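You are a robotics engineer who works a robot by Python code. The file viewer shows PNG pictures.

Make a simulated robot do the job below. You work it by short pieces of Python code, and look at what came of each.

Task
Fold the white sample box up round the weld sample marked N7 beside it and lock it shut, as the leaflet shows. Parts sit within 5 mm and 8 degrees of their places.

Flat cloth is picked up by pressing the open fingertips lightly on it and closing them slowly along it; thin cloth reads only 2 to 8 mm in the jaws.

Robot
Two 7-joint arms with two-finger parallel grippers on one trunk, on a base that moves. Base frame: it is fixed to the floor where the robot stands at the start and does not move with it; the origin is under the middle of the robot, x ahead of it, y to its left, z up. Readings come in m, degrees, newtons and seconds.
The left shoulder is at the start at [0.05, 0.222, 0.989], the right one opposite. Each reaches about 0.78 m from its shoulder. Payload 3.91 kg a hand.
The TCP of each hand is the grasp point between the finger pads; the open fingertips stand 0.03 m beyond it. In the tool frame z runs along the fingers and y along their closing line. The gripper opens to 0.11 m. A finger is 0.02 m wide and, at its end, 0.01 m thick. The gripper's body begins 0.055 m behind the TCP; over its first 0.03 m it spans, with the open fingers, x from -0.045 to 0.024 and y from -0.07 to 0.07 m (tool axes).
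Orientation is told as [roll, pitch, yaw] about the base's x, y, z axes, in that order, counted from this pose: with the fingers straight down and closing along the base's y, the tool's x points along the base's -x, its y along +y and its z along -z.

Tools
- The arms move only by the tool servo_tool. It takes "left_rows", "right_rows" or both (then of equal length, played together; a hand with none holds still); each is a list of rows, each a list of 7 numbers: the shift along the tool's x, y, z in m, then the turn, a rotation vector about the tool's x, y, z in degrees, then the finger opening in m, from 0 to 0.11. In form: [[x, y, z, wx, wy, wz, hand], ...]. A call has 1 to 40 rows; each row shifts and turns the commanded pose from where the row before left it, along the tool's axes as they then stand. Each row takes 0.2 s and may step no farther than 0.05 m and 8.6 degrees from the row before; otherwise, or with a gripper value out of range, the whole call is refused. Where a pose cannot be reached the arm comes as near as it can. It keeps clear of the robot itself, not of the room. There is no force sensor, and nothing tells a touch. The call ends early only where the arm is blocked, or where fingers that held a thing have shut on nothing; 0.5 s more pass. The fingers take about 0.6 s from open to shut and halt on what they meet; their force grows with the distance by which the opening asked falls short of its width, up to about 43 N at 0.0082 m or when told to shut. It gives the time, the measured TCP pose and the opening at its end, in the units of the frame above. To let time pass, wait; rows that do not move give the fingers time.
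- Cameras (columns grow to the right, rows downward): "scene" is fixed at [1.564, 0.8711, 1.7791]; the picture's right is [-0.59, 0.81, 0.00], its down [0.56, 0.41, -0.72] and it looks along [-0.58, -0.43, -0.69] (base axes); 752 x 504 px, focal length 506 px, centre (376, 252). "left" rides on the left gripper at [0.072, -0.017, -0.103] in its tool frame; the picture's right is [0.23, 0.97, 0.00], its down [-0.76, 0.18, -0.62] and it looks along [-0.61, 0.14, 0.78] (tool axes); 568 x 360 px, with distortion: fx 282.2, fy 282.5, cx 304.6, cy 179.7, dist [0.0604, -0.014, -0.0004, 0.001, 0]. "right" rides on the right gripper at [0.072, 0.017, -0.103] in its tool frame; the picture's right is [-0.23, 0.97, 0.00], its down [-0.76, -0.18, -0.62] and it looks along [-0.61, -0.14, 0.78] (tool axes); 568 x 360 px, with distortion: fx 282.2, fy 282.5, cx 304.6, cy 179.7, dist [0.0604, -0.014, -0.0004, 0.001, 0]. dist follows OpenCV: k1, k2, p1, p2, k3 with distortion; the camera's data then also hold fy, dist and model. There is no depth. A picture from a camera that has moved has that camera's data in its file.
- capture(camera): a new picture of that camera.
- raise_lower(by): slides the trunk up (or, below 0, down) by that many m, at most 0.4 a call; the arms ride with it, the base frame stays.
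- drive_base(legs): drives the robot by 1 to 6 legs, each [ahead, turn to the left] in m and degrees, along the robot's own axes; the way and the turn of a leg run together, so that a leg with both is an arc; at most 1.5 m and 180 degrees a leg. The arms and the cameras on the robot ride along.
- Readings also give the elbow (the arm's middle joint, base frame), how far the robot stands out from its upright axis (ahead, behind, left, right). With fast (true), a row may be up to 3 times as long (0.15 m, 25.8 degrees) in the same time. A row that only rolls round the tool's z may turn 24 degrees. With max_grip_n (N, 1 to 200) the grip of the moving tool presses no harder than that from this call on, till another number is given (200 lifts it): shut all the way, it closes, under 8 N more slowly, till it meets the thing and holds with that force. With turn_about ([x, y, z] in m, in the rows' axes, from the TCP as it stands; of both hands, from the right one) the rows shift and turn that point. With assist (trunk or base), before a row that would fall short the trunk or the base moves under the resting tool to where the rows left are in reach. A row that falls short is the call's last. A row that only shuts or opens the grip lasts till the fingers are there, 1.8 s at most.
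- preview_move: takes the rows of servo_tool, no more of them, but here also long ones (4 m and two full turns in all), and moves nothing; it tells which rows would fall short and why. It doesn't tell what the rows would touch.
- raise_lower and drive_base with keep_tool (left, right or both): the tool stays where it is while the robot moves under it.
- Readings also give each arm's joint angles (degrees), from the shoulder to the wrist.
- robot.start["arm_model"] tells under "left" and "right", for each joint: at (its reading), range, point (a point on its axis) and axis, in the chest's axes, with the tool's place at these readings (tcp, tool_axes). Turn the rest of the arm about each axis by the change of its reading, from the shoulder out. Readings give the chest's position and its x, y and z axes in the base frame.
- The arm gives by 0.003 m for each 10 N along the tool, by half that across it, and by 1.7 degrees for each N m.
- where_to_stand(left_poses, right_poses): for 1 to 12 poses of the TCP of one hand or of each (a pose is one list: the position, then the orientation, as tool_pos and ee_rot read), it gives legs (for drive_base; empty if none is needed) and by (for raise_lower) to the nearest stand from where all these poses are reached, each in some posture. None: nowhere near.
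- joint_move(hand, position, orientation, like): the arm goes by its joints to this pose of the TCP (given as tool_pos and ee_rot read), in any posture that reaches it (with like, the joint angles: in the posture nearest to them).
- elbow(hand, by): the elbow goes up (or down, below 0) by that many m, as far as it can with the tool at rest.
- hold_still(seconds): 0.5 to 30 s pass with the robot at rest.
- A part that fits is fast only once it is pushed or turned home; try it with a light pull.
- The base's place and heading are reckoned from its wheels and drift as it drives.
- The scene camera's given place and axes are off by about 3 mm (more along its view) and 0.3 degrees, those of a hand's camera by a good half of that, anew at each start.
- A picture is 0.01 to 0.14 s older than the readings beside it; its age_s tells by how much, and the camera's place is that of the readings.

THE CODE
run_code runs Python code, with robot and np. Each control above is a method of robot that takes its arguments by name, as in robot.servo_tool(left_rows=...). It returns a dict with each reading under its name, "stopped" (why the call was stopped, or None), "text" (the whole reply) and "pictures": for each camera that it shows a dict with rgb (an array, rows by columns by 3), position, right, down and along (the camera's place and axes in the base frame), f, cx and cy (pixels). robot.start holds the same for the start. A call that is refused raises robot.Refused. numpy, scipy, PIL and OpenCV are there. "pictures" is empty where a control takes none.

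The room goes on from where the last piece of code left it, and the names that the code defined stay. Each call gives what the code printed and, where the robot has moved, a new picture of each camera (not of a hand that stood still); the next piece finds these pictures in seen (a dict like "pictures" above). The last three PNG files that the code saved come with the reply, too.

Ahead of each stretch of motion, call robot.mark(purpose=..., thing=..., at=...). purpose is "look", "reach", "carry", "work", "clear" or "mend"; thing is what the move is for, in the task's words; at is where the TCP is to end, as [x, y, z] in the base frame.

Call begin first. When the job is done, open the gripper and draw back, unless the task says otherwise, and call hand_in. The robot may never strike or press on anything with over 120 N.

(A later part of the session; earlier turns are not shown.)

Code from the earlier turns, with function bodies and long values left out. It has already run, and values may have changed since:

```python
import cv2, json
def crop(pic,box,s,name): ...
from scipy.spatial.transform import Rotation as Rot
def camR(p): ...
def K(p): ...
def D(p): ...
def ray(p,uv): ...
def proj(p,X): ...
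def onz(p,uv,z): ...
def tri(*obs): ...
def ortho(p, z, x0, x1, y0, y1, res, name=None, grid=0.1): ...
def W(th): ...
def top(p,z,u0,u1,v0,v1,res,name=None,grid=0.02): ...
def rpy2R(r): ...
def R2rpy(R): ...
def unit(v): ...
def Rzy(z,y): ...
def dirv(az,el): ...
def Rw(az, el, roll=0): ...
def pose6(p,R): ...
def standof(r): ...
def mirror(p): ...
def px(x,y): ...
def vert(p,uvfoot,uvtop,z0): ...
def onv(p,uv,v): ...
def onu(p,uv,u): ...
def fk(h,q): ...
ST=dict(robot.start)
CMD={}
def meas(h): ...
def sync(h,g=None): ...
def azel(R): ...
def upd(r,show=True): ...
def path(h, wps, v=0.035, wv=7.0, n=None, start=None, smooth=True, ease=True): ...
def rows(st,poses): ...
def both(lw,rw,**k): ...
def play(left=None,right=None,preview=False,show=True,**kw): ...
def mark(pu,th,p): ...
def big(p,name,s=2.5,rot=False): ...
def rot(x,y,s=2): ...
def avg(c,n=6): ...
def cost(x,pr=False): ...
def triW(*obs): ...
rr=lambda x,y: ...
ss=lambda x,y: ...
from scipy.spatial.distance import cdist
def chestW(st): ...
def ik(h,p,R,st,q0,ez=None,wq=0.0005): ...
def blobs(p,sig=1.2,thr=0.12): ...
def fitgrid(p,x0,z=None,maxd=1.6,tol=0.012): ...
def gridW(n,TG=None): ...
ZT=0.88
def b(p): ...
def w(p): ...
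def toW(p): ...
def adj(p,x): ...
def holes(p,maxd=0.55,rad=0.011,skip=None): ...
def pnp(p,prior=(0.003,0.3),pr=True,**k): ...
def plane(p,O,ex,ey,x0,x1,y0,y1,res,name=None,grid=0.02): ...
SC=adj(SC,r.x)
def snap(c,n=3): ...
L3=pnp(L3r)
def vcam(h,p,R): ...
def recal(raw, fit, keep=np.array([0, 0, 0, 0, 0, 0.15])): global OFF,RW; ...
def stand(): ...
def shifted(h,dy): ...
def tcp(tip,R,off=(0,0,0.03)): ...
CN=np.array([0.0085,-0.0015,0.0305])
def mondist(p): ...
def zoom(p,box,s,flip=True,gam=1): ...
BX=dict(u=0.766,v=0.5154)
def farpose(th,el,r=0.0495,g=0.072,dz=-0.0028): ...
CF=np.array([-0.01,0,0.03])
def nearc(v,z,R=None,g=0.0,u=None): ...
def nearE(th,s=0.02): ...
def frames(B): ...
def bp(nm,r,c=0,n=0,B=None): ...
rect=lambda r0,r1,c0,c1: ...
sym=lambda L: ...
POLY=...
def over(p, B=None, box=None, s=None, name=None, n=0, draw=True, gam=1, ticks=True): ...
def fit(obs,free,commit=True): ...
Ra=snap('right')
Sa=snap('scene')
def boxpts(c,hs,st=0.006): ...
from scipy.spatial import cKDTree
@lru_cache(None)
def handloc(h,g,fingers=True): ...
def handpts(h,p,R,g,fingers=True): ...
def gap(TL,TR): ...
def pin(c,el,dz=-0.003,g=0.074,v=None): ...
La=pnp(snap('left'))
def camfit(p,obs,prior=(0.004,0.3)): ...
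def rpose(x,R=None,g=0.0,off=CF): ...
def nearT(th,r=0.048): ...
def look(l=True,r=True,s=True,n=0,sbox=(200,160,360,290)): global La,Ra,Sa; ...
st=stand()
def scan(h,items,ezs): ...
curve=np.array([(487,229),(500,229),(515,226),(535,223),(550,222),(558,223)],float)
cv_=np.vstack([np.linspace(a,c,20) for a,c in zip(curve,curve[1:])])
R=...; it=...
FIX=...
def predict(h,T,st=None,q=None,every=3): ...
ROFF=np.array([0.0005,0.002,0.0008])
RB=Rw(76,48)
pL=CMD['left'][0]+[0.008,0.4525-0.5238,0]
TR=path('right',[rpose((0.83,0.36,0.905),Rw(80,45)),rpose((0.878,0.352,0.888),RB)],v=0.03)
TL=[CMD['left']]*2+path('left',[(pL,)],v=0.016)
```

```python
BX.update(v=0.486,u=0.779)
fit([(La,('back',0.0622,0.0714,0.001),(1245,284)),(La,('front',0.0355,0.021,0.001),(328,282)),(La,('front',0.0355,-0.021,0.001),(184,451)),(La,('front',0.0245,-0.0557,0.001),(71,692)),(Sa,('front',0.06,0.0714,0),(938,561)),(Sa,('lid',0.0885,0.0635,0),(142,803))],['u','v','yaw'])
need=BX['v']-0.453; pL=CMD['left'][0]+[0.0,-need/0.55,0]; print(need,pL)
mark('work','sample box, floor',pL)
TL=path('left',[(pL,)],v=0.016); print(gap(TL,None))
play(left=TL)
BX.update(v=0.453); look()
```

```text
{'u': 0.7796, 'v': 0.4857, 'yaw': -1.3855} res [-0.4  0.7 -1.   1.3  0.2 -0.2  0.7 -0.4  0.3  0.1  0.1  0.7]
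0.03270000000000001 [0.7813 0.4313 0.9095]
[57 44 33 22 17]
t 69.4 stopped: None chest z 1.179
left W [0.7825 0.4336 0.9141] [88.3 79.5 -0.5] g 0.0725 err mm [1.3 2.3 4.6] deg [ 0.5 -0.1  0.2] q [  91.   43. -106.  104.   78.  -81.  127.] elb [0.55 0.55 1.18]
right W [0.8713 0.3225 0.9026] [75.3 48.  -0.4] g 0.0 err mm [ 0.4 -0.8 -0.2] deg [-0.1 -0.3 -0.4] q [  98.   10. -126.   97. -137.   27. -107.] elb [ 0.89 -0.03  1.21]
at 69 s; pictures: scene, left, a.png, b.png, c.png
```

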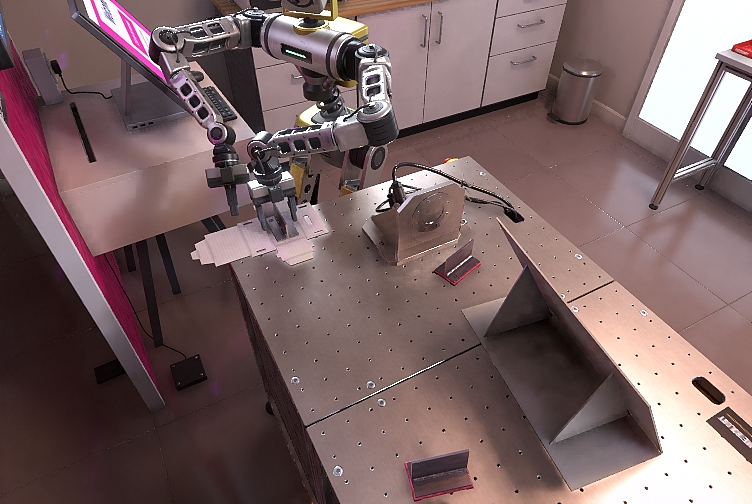

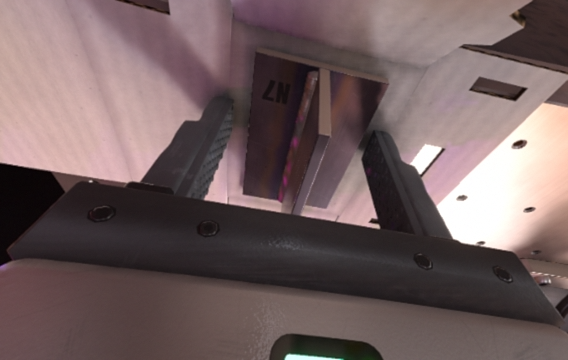

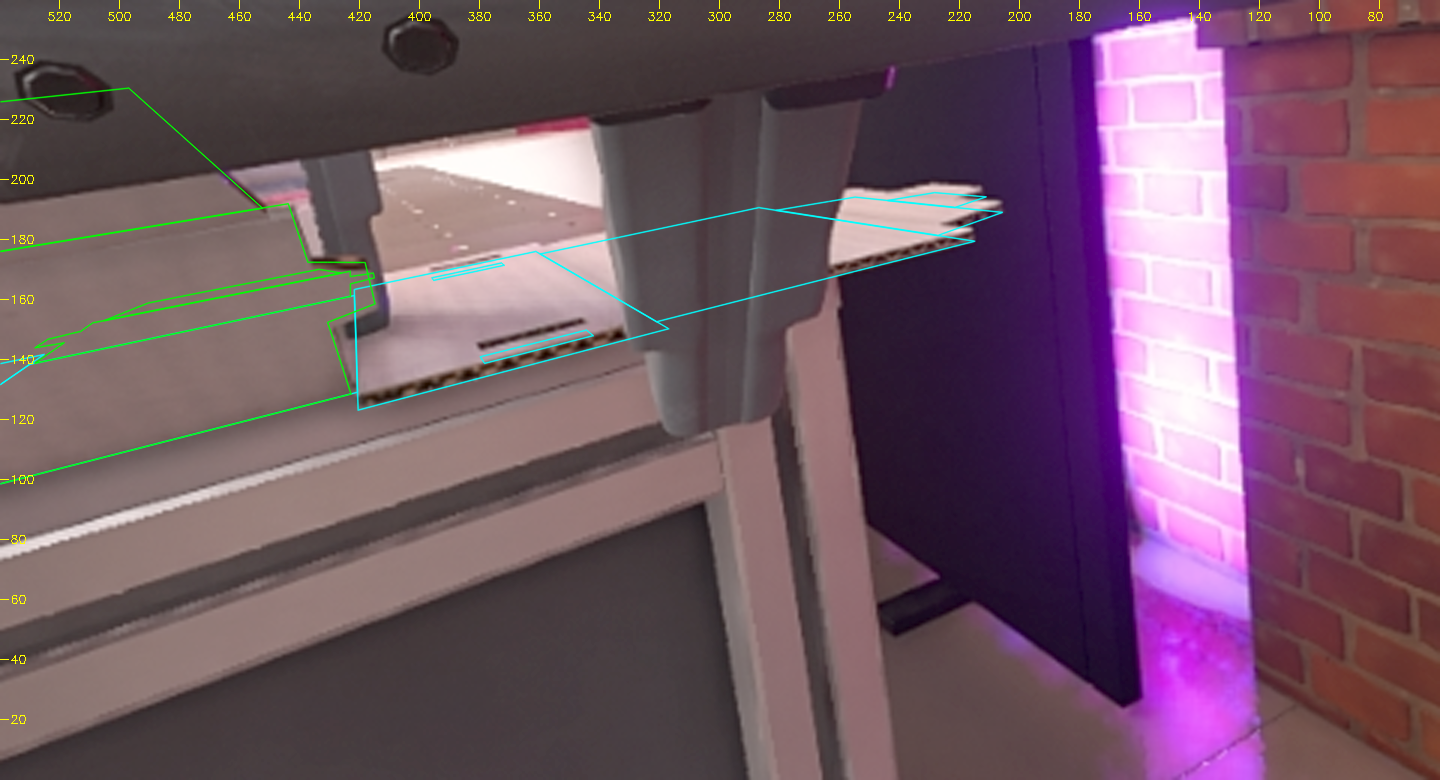

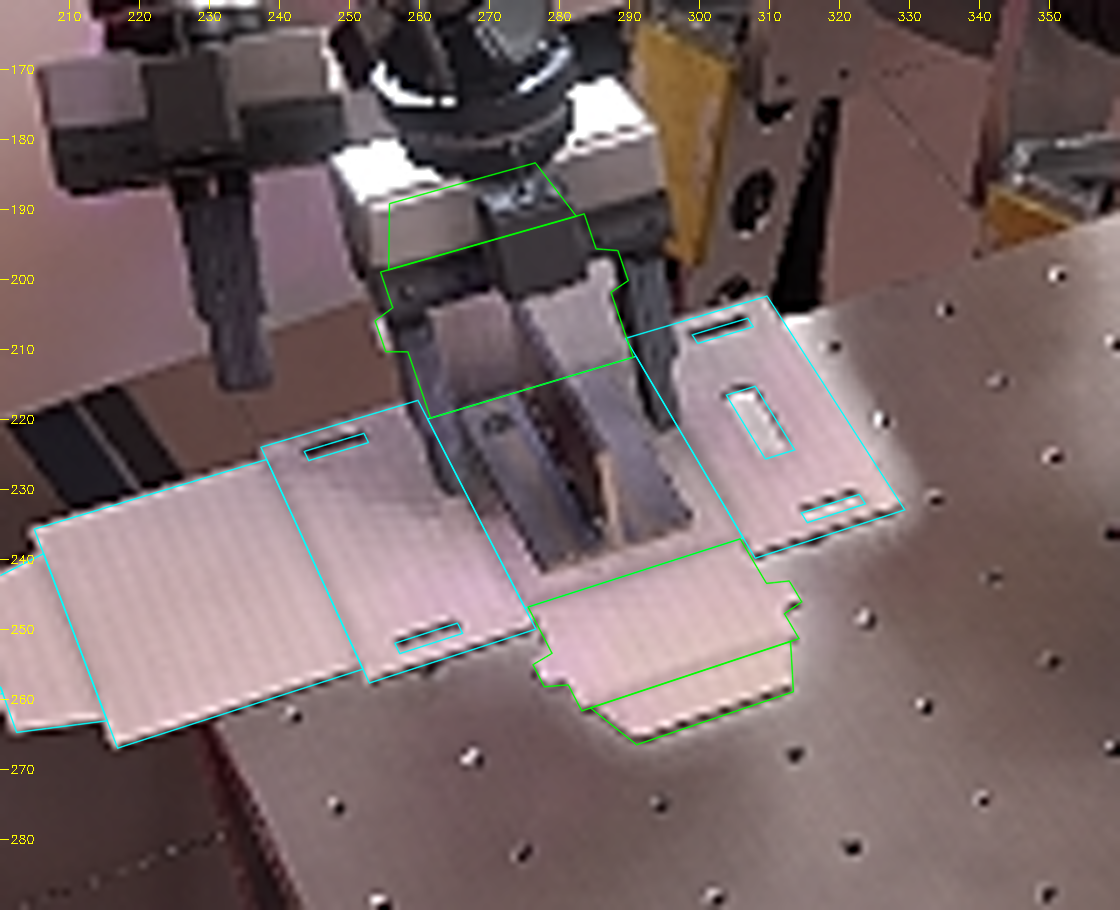

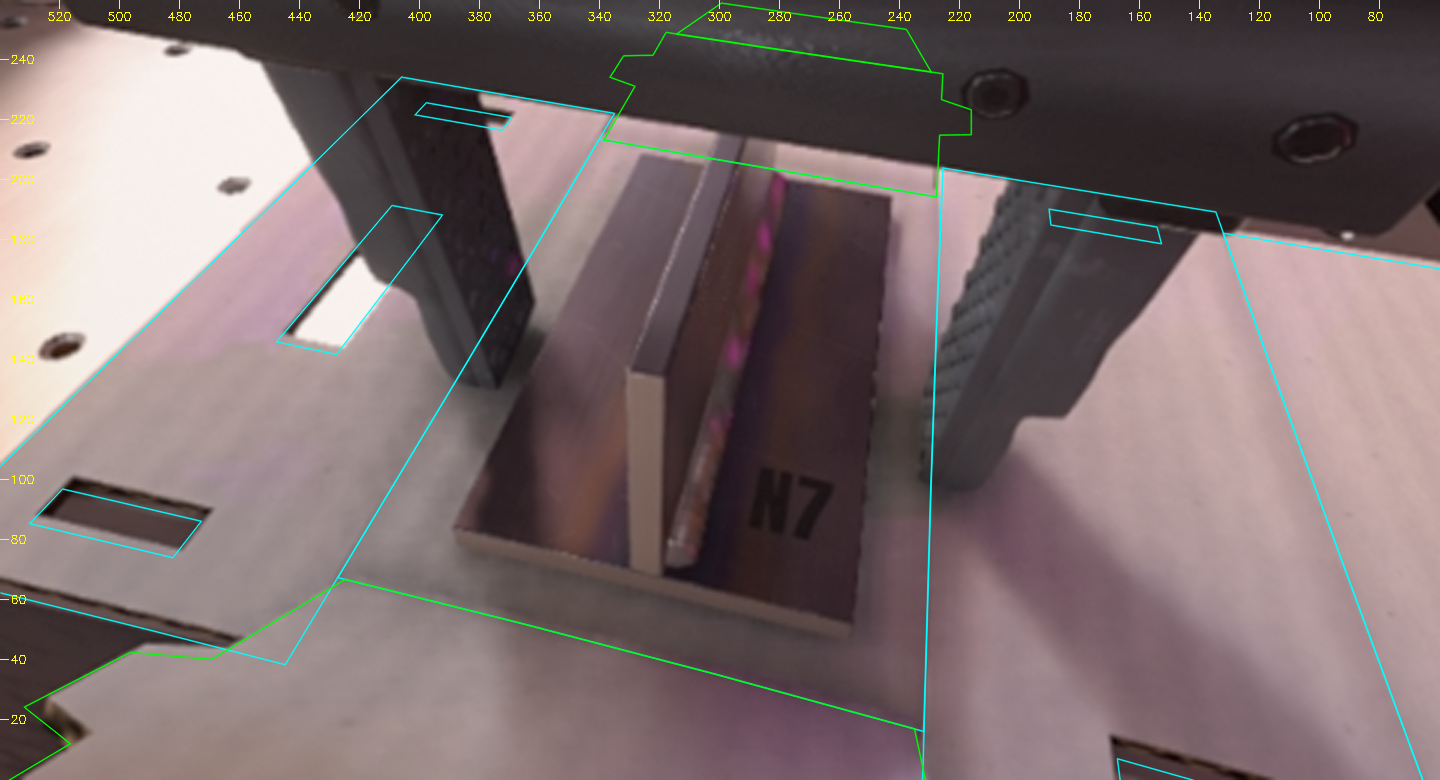

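```python
BX.update(u=0.7803,v=0.4543,near=42)
from matplotlib.path import Path as MP
```

```text
Traceback (most recent call last):
  File "code62", line 3, in <module>
    from matplotlib.path import Path as MP
ModuleNotFoundError: No module named 'matplotlib'
at 69 s; pictures: none, as the robot has not moved
```

```python
BX.update(u=0.7803,v=0.4543,near=42)
PG={}
for k,pl in POLY.items():
    P_=np.array(pl[0],'f4'); gx,gy=np.meshgrid(np.arange(P_[:,0].min(),P_[:,0].max(),0.003),np.arange(P_[:,1].min(),P_[:,1].max(),0.003))
    G_=[q for q in np.c_[gx.ravel(),gy.ravel()] if cv2.pointPolygonTest(P_*1000,(float(q[0]*1000),float(q[1]*1000)),False)>0]
    PG[k]=np.vstack([G_]+[np.linspace(a,c,int(np.linalg.norm(a-c)/0.002)+2) for a,c in zip(P_,np.roll(P_,1,0))])
SM=np.r_[boxpts((0,0,0.003),(0.03,0.05,0.002),0.003),boxpts((0,0,0.028),(0.002,0.05,0.023),0.003)]
def clouds(B=None):
    F=frames(B or BX); C={k:F[k][0]+PG[k]@np.array(F[k][1:3]) for k in PG if k!='floor'}; C['sample']=F['floor'][0]+SM@np.array(F['floor'][1:]); return C
def clr(h,pose,B=None,lim=0.012):
    X=handpts(h,*pose); t=cKDTree(X); out={k:round(t.query(c,distance_upper_bound=lim)[0].min()*1e3,0) for k,c in clouds(B).items()}
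    dv=np.maximum(0,0.399-X[:,1]); du=np.maximum(0,X[:,0]-0.9385); dz=X[:,2]-ZT
    out['table']=round(np.where((dv==0)&(du==0),dz,np.sqrt(dv**2+du**2+np.maximum(dz,0)**2)).min()*1e3,0)
    return {k:float(v) for k,v in out.items() if v<lim*1e3}
def touch(h,pose,nm,B,dirn=None,side=-1):
    # slide the pose along dirn until the fingers just meet the panel's outer (side -1) or inner face
    o,e,l,n=frames(B)[nm]; P_=np.array(POLY[nm][0]); d=n*-side if dirn is None else unit(dirn); p=np.array(pose[0])
    for it in range(6):
        X=handpts(h,p,pose[1],pose[2])-o; r_,c_,s_=X@e,X@l,X@n*-side
        m=(r_>=P_[:,0].min())&(r_<=P_[:,0].max())&(np.abs(c_)<=P_[:,1].max())&(np.abs(s_)<0.04)
        p=p+d*(-0.001-s_[m].max())/(d@n*-side)
    return [p,pose[1],pose[2]]
def fl(a,c,h_): return bp('floor',a,c,h_-0.001)
RP=Rw(10,48); pinB=[tcp(fl(-0.0225,0.002,0.006-0.0055),RP,CN),RP,0.0]
c0=CMD['left'][0]
TL=path('left',[(c0+[-0.002,0.008,0.02],Rw(86,79)),(c0+[-0.012,0.02,0.062],Rw(62,70),0.06),(c0+[-0.045,0.02,0.05],Rw(34,57),0.01),(pinB[0]+[-0.003,0,0.014],RP,0.0)],v=0.03,wv=8)+[pinB]
print(gap(TL,None)); predict('left',TL,every=5)
for x in TL: print(clr('left',x),end='')
def backpose(th,r,c,R=RB):
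    B=dict(BX,back=th); p=touch('right',[tcp(bp('back',r,c,-0.012,B),R,CF),R,0.0],'back',B); return p,B
print()
PB=[backpose(*x) for x in [(-3,0.05,-0.061),(10,0.05,-0.061),(24,0.05,-0.060),(38,0.05,-0.058),(52,0.052,-0.055),(66,0.052,-0.053),(80,0.052,-0.052),(94,0.054,-0.052),(106,0.056,-0.052),(116,0.058,-0.052),(121,0.059,-0.052)]]
for p,B in PB: print(B['back'],np.round(p[0],4),clr('right',p,B),clr('left',pinB,B),gap([pinB],[p]))
predict('right',[p for p,B in PB]);
```

```text
[ 31  42  52  66  81  86  93 101 106 108 110 111 107]
l 0 [0.78  0.438 0.926] [  92.   45. -106.  106.   79.  -82.  124.] 0.0 elb [0.54 0.55 1.18] clear 0.141
l 5 [0.754 0.451 0.969] [ 100.   56. -110.  125.   62.  -80.   99.] 0.0 elb [0.48 0.57 1.2 ] clear 0.156
l 10 [0.739 0.455 0.93 ] [  94.   73. -120.  133.   31.  -50.   73.] 0.0 elb [0.39 0.58 1.18] clear 0.099
l 12 [0.744 0.456 0.909] [  90.   72. -121.  130.   25.  -45.   73.] 0.0 elb [0.4  0.58 1.17] clear 0.086
{'sample': 11.0}{}{}{}{'sample': 10.0}{'sample': 6.0}{'sample': 11.0}{}{}{}{'sample': 10.0}{'sample': 8.0}{'front': 11.0, 'sample': 1.0, 'table': -0.0}
-3 [0.8638 0.3644 0.879 ] {'back': 1.0, 'lid': 11.0, 'near': 5.0, 'nd': 1.0, 'table': 5.0} {'front': 11.0, 'sample': 1.0, 'table': -0.0} [79]
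10 [0.8672 0.3643 0.8864] {'back': 2.0, 'near': 10.0, 'nd': 1.0, 'table': 6.0} {'front': 11.0, 'sample': 1.0, 'table': -0.0} [81]
24 [0.8697 0.3653 0.896 ] {'back': 2.0, 'nd': 1.0, 'table': 5.0} {'front': 11.0, 'sample': 1.0, 'table': -0.0} [82]
38 [0.8714 0.3672 0.9053] {'back': 2.0, 'nd': 3.0, 'table': 9.0} {'front': 11.0, 'sample': 1.0, 'table': -0.0} [82]
52 [0.8712 0.3702 0.9185] {'back': 2.0, 'lid': 9.0, 'nd': 6.0} {'front': 11.0, 'sample': 1.0, 'table': -0.0} [81]
66 [0.8623 0.3725 0.9324] {'back': 1.0, 'lid': 4.0} {'front': 11.0, 'sample': 1.0, 'table': -0.0} [75]
80 [0.8487 0.3738 0.9434] {'back': 1.0, 'lid': 1.0} {'front': 11.0, 'sample': 1.0, 'table': -0.0} [67]
94 [0.8296 0.3742 0.9518] {'back': 1.0, 'lid': 1.0} {'front': 11.0, 'sample': 1.0, 'table': -0.0} [55]
106 [0.816  0.3746 0.9552] {'back': 2.0, 'lid': 1.0} {'front': 11.0, 'sample': 1.0, 'table': -0.0} [47]
116 [0.8061 0.3748 0.9569] {'back': 2.0, 'lid': 5.0} {'front': 11.0, 'sample': 1.0, 'table': -0.0} [41]
121 [0.8008 0.3749 0.957 ] {'back': 1.0, 'lid': 5.0} {'front': 11.0, 'sample': 1.0, 'table': -0.0} [38]
r 0 [0.864 0.364 0.879] [  94.    2. -126.   86. -134.   25. -109.] 0.0 elb [0.88 0.01 1.19] clear 0.107
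r 3 [0.871 0.367 0.905] [  99.    2. -127.   86. -127.   23. -112.] 0.0 elb [0.87 0.01 1.21] clear 0.122
r 6 [0.849 0.374 0.943] [ 104.    1. -125.   91. -123.   26. -111.] 0.0 elb [0.87 0.01 1.24] clear 0.143
r 9 [0.806 0.375 0.957] [ 105.   -1. -121.   97. -126.   33. -104.] 0.0 elb [0.86 0.02 1.25] clear 0.153
r 10 [0.801 0.375 0.957] [ 105.   -1. -121.   98. -127.   34. -103.] 0.0 elb [0.86 0.02 1.25] clear 0.154
at 69 s; pictures: none, as the robot has not moved
```

```python
RB=Rw(85,50)
PB=[backpose(*x,R=RB) for x in [(-3,0.053,-0.061),(10,0.053,-0.061),(24,0.052,-0.060),(38,0.05,-0.058),(52,0.049,-0.056),(66,0.047,-0.054),(80,0.046,-0.053),(94,0.047,-0.053),(106,0.050,-0.053),(116,0.053,-0.053),(121,0.054,-0.053)]]
for p,B in PB: print(B['back'],np.round(p[0],4),clr('right',p,B))
predict('right',[p for p,B in PB]);
RP=Rw(16,49); pinB=[tcp(fl(-0.0225,0.000,0.006-0.0055),RP,CN),RP,0.0]
TL=path('left',[(c0+[-0.001,0.008,0.025],Rw(86,79)),(c0+[-0.010,0.02,0.068],Rw(64,70),0.06),(c0+[-0.045,0.018,0.055],Rw(38,57),0.01),(pinB[0]+[-0.002,0,0.012],RP,0.0)],v=0.03,wv=8)+[pinB]
for x in TL: print(clr('left',x),end='')
mark('reach','weld sample N7, to hold the box down',pinB[0])
play(left=TL,max_grip_n=200); look()
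```

```text
-3 [0.8712 0.3642 0.8816] {'back': 1.0, 'lid': 7.0, 'nd': 3.0, 'table': 7.0}
10 [0.8737 0.3641 0.8921] {'back': 1.0, 'lid': 9.0, 'nd': 5.0, 'table': 7.0}
24 [0.8732 0.3651 0.9036] {'back': 1.0, 'lid': 10.0, 'nd': 7.0, 'table': 9.0}
38 [0.8736 0.3671 0.9089] {'back': 2.0, 'nd': 9.0}
52 [0.8707 0.3692 0.9194] {'back': 2.0, 'lid': 11.0}
66 [0.8631 0.3714 0.9294] {'back': 1.0, 'lid': 8.0}
80 [0.8496 0.3727 0.9389] {'back': 2.0, 'lid': 4.0}
94 [0.8352 0.3731 0.9458] {'back': 1.0, 'lid': 2.0}
106 [0.8199 0.3734 0.9498] {'back': 2.0, 'lid': 2.0}
116 [0.8107 0.3737 0.9524] {'back': 2.0, 'lid': 6.0}
121 [0.8059 0.3738 0.9526] {'back': 1.0, 'lid': 8.0}
r 0 [0.871 0.364 0.882] [ 104.   -7. -143.   82. -126.    5. -106.] 0.0 elb [0.85 0.04 1.24] clear 0.167
r 3 [0.874 0.367 0.909] [ 111.  -10. -146.   83. -122.    1. -104.] 0.0 elb [0.84 0.05 1.27] clear 0.196
r 6 [0.85  0.373 0.939] [ 117.  -11. -144.   88. -120.    2. -101.] 0.0 elb [0.82 0.05 1.29] clear 0.221
r 9 [0.811 0.374 0.952] [ 118.  -10. -137.   94. -122.   10.  -99.] 0.0 elb [0.82 0.05 1.3 ] clear 0.224
r 10 [0.806 0.374 0.953] [ 118.  -10. -137.   94. -123.   11.  -99.] 0.0 elb [0.82 0.05 1.3 ] clear 0.223
{'sample': 10.0}{}{}{}{}{}{}{}{}{}{'sample': 9.0}{'sample': 6.0}{'front': 11.0, 'sample': 0.0, 'table': -0.0}t 72.4 stopped: None chest z 1.1814
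left W [0.7442 0.4527 0.9161] [16.2 48.2  0.6] g 0.0 err mm [-0.1  0.1  7. ] deg [ 0.6 -0.7 -0.3] q [  90.   70. -120.  132.   24.  -52.   80.] elb [0.41 0.58 1.17]
right W [0.8707 0.322  0.903 ] [75.3 47.9 -0.4] g 0.0 err mm [-0.1 -1.3  0.2] deg [ 0.  -0.3 -0.4] q [  97.   10. -126.   96. -137.   27. -107.] elb [ 0.89 -0.03  1.21]
at 72 s; pictures: scene, left, a.png, b.png, c.png
```

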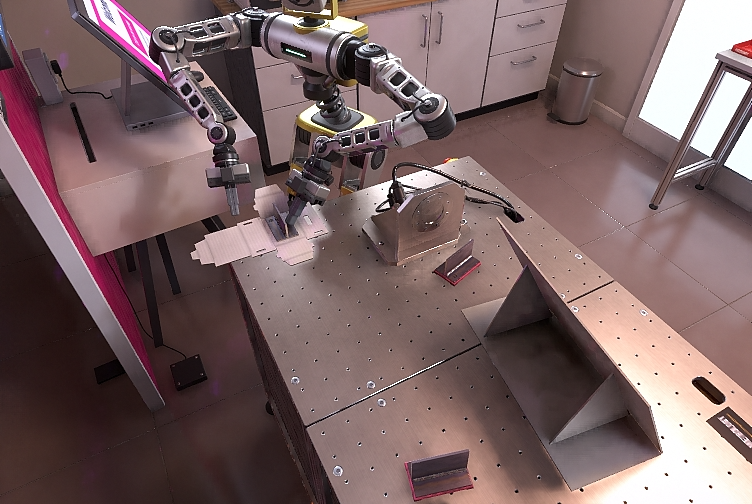

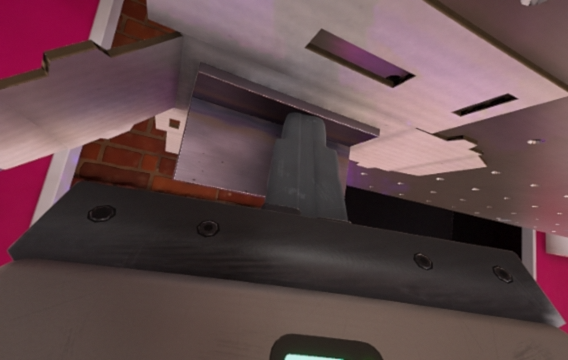

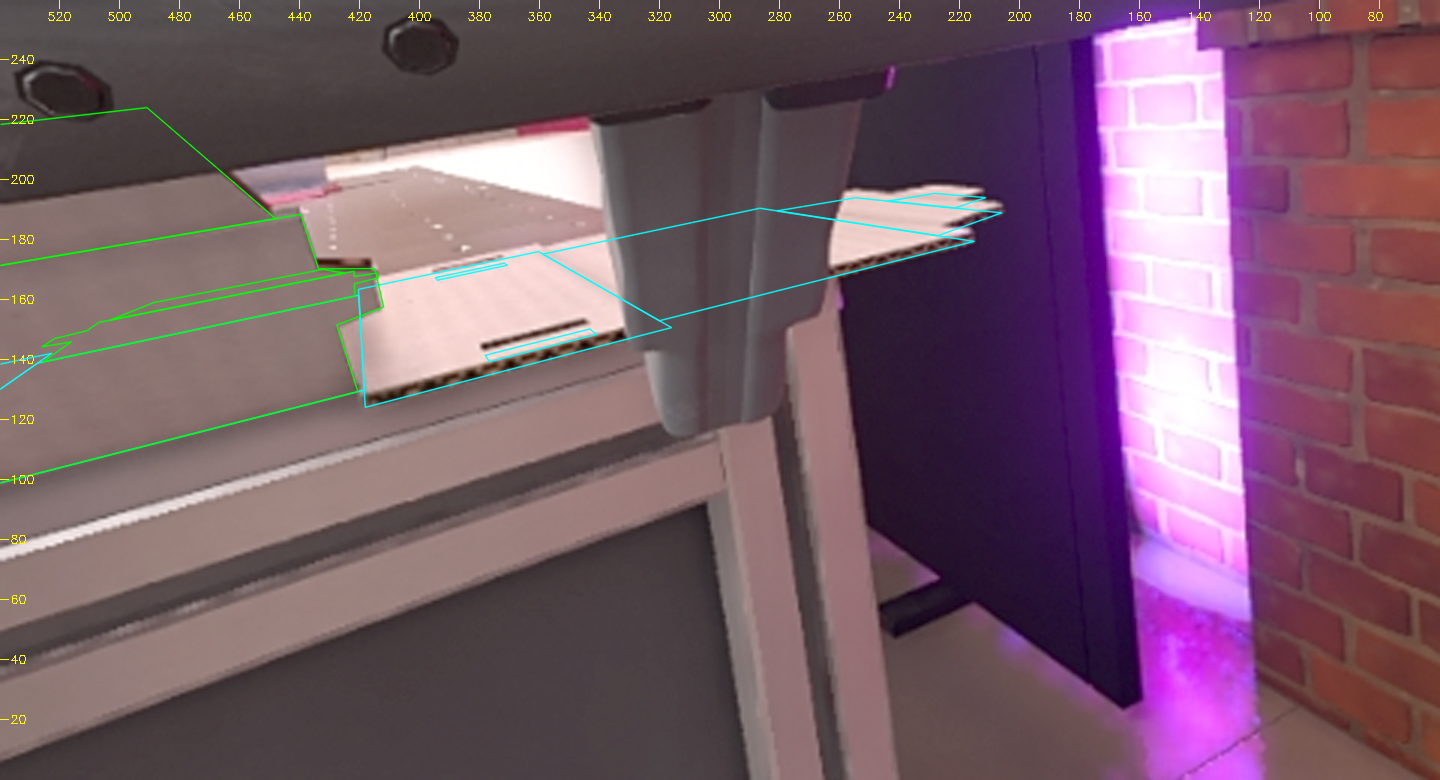

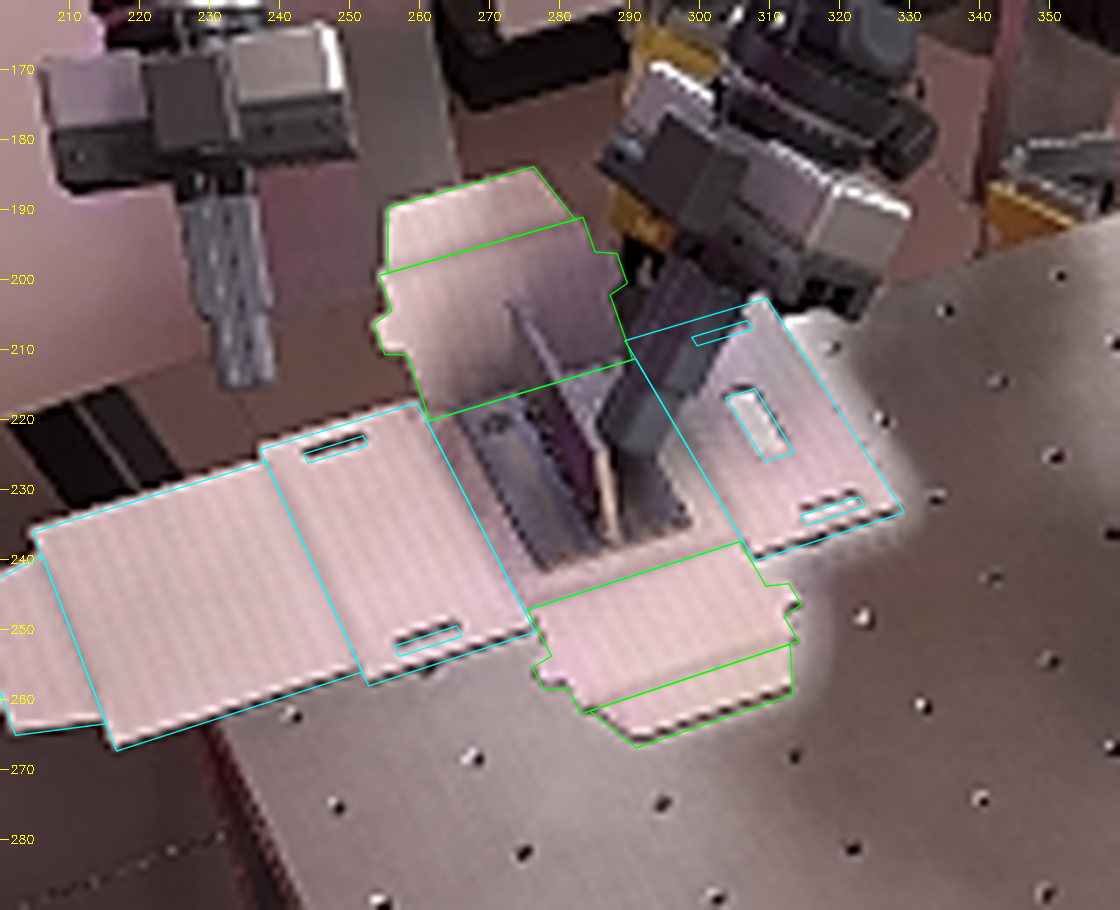

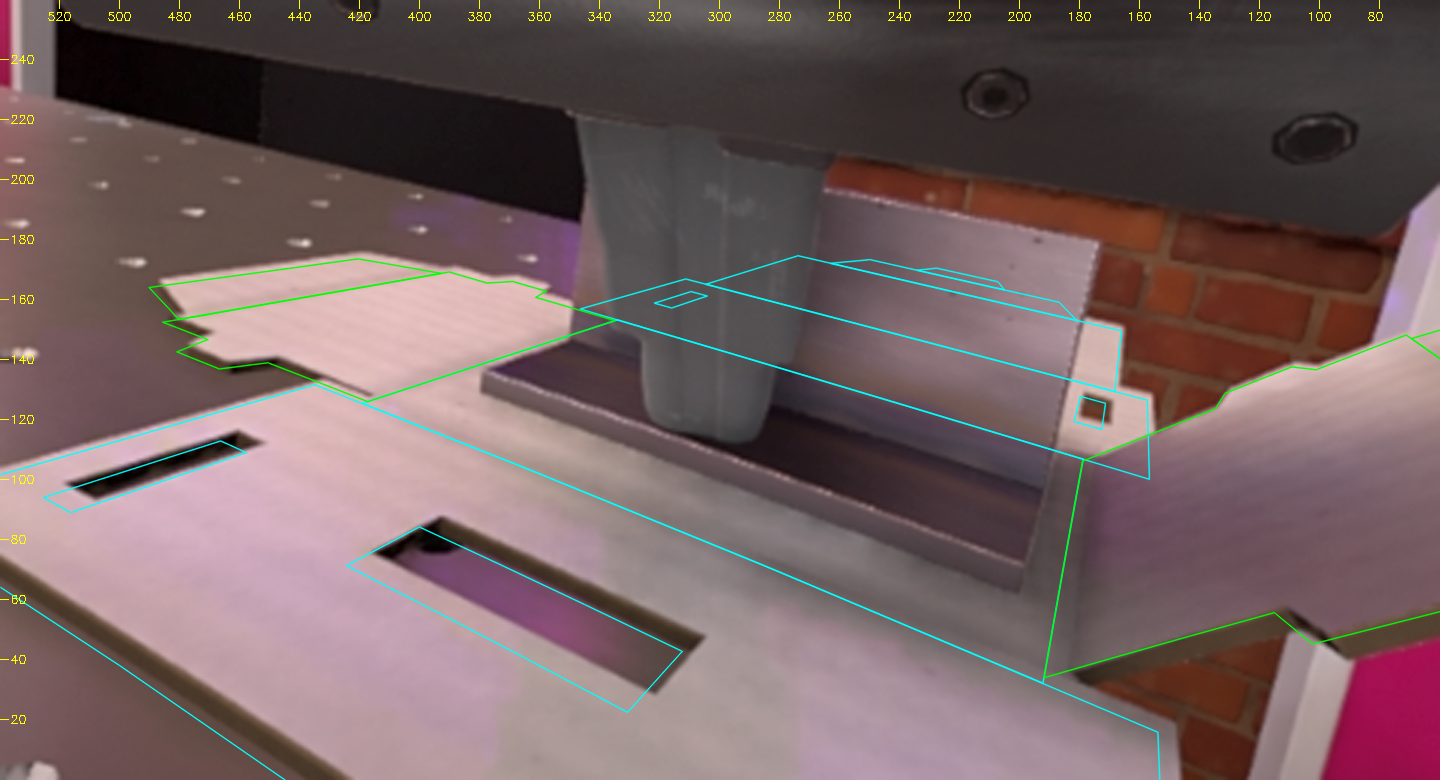

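```python
def ro(p): return [p[0]-ROFF,p[1],p[2]]
PB[0]=backpose(-4,0.056,-0.061,R=RB); PB[1]=backpose(10,0.055,-0.061,R=RB)
TR=[[np.array([0.875,0.342,0.886]),Rw(81,49),0.0]]+[ro(p) for p,B in PB]
print(clr('right',TR[0]))
mark('work','sample box, back wall',TR[-1][0])
play(right=TR[:8]); BX.update(back=80); look()
```

```text
{'nd': 8.0}
t 74.3 stopped: None chest z 1.1802
left W [0.7469 0.4531 0.9164] [16.4 47.8  0.8] g 0.0 err mm [2.6 0.5 7.3] deg [ 0.8 -1.  -0.2] q [  92.   69. -122.  132.   24.  -52.   81.] elb [0.41 0.58 1.17]
right W [0.8501 0.3679 0.9373] [84.2 50.  -0.6] g 0.0 err mm [ 0.9 -2.8 -0.8] deg [-0.  -0.4 -0.3] q [ 103.    2. -126.   89. -107.   21. -135.] elb [0.87 0.   1.24]
at 74 s; pictures: scene, right, a.png, b.png, c.png
```

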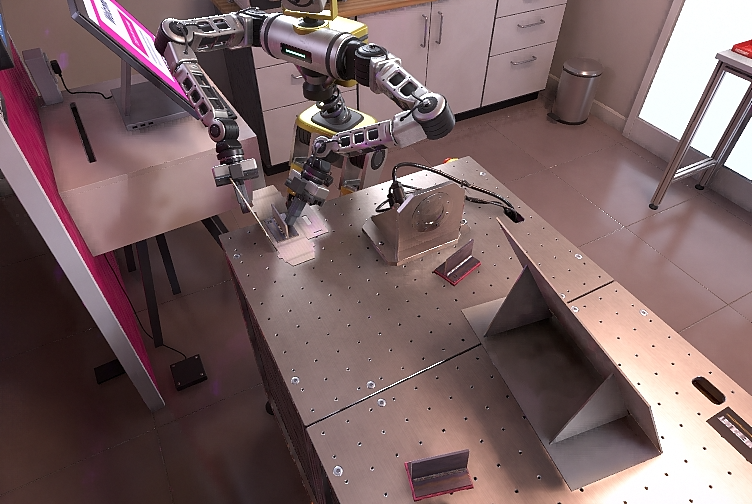

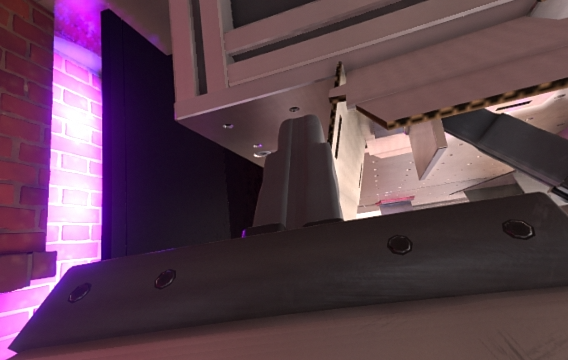

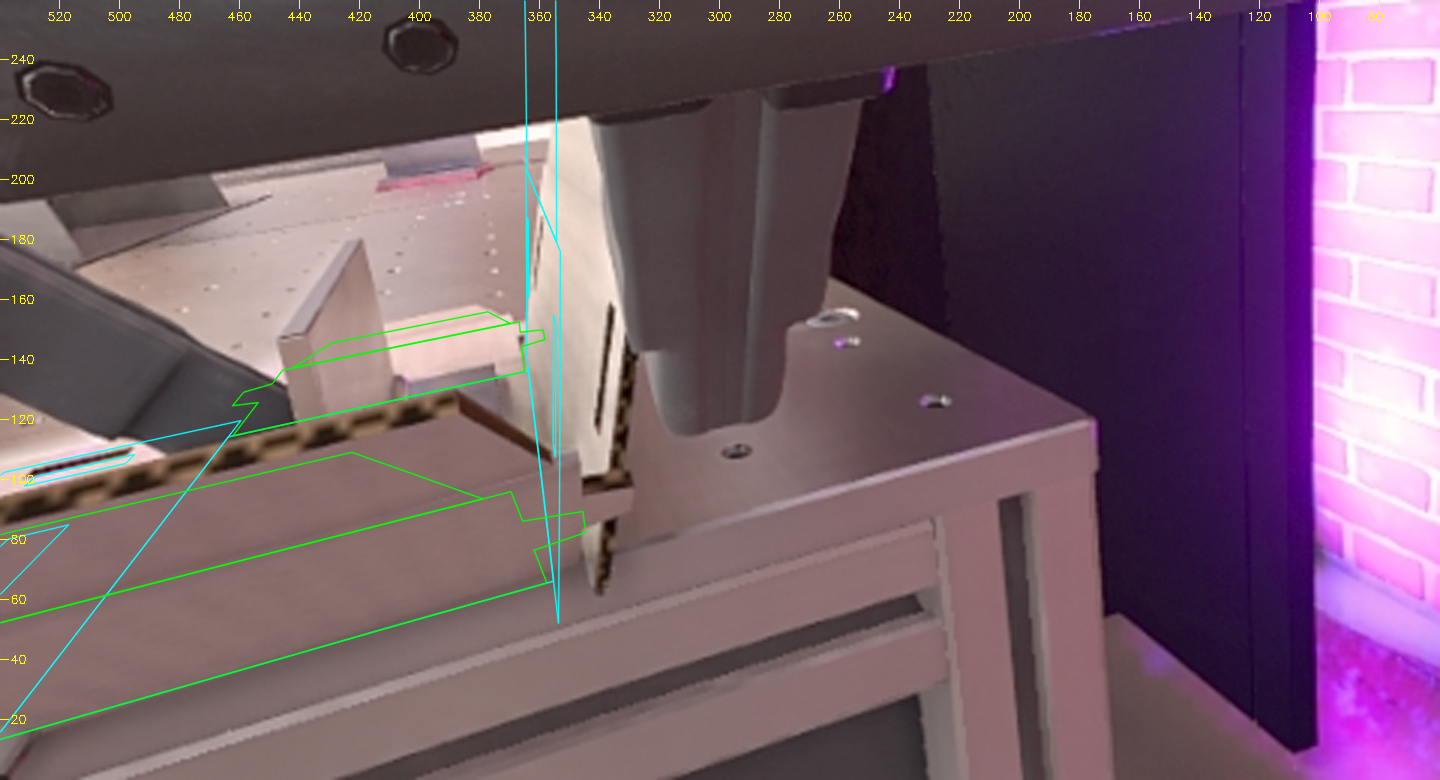

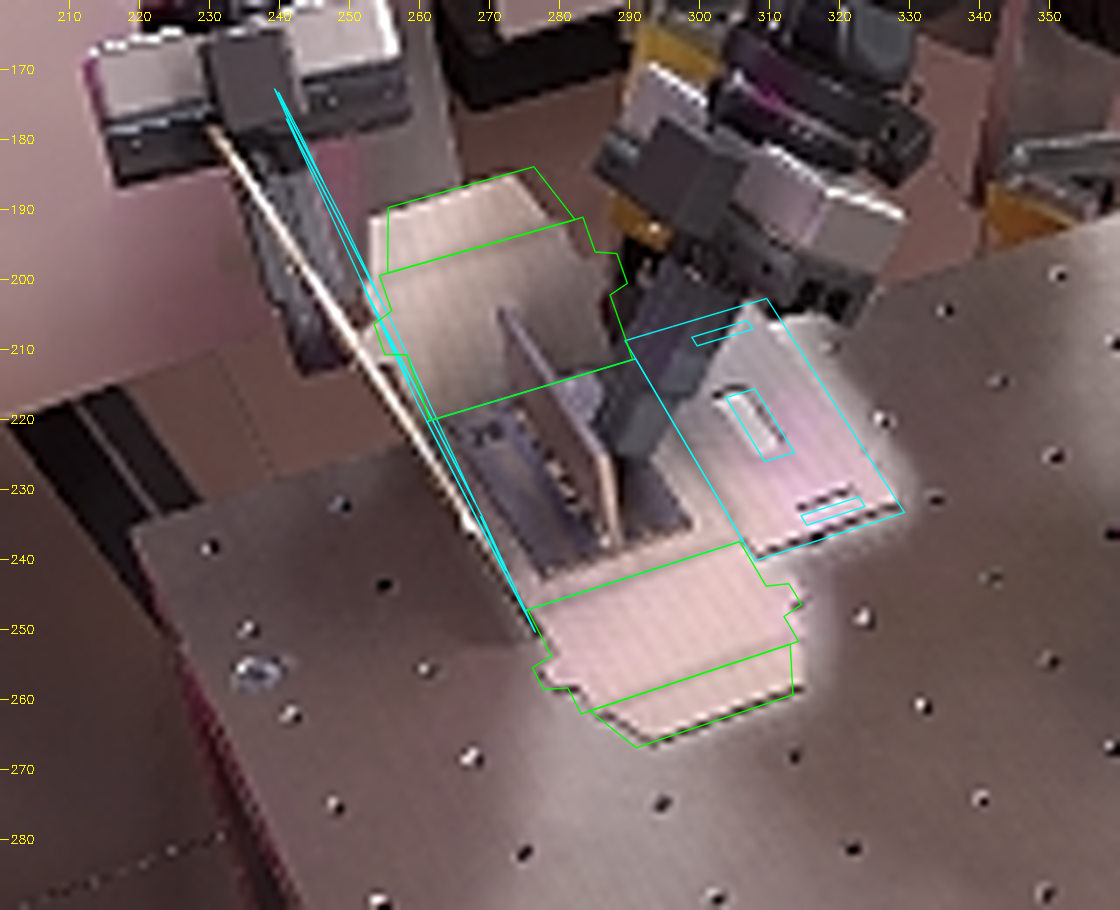

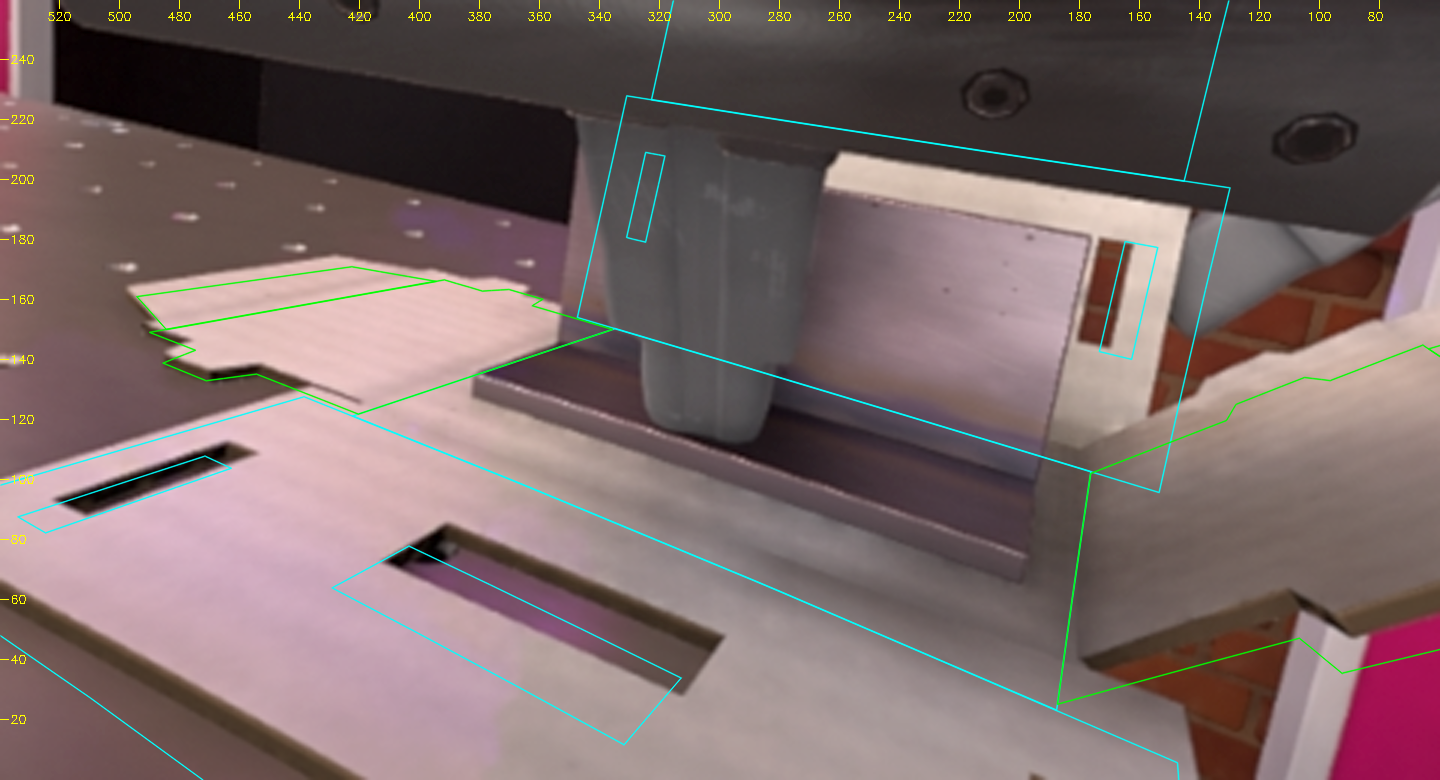

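```python
fit([(Sa,('front',0.06,0.0714,0),(902,505)),(Sa,('fd',0.0245,0.0295,0),(645,744)),(Sa,('nd',0.0245,0.0295,0),(369,217)),(Sa,('nd',0.0245,-0.0295,0),(518,175)),(Ra,('back',0,-0.0714,0),(601,594)),(Ra,('nd',0.0245,0.0295,0),(460,400)),(Ra,('back',0.048,-0.0587,0.001),(611,303)),(Sa,('tong',0.0168,-0.0135,0),(212,128))],['u','v','yaw','near','back'])
PB=[backpose(*x,R=RB) for x in [(88,0.046,-0.053),(102,0.049,-0.053),(114,0.052,-0.053),(122,0.054,-0.053)]]
TR=[ro(p) for p,B in PB]; print(gap(None,TR))
play(right=TR); BX.update(back=120); look()
```

```text
{'u': 0.7845, 'v': 0.4565, 'yaw': 1.2747, 'near': 42.888, 'back': 74.2846} res [-0.4  0.5  0.1  1.1 -0.4  0.2 -1.  -0.2  0.5 -0.3 -0.1  0.  -0.2 -0.4  0.6  0.5]
[62 49 43 38]
t 75.4 stopped: None chest z 1.1803
left W [0.7451 0.4518 0.916 ] [16.1 48.3  0.6] g 0.0 err mm [ 0.8 -0.8  6.9] deg [ 0.6 -0.6 -0.4] q [  92.   69. -122.  132.   24.  -52.   80.] elb [0.41 0.58 1.17]
right W [0.8172 0.3742 0.9519] [83.3 49.9 -1.4] g 0.0 err mm [ 5.5 -1.1 -0. ] deg [ 0.  -0.9 -0.7] q [ 104.    1. -122.   94. -114.   27. -125.] elb [0.87 0.01 1.24]
at 75 s; pictures: scene, right, a.png, b.png, c.png
```

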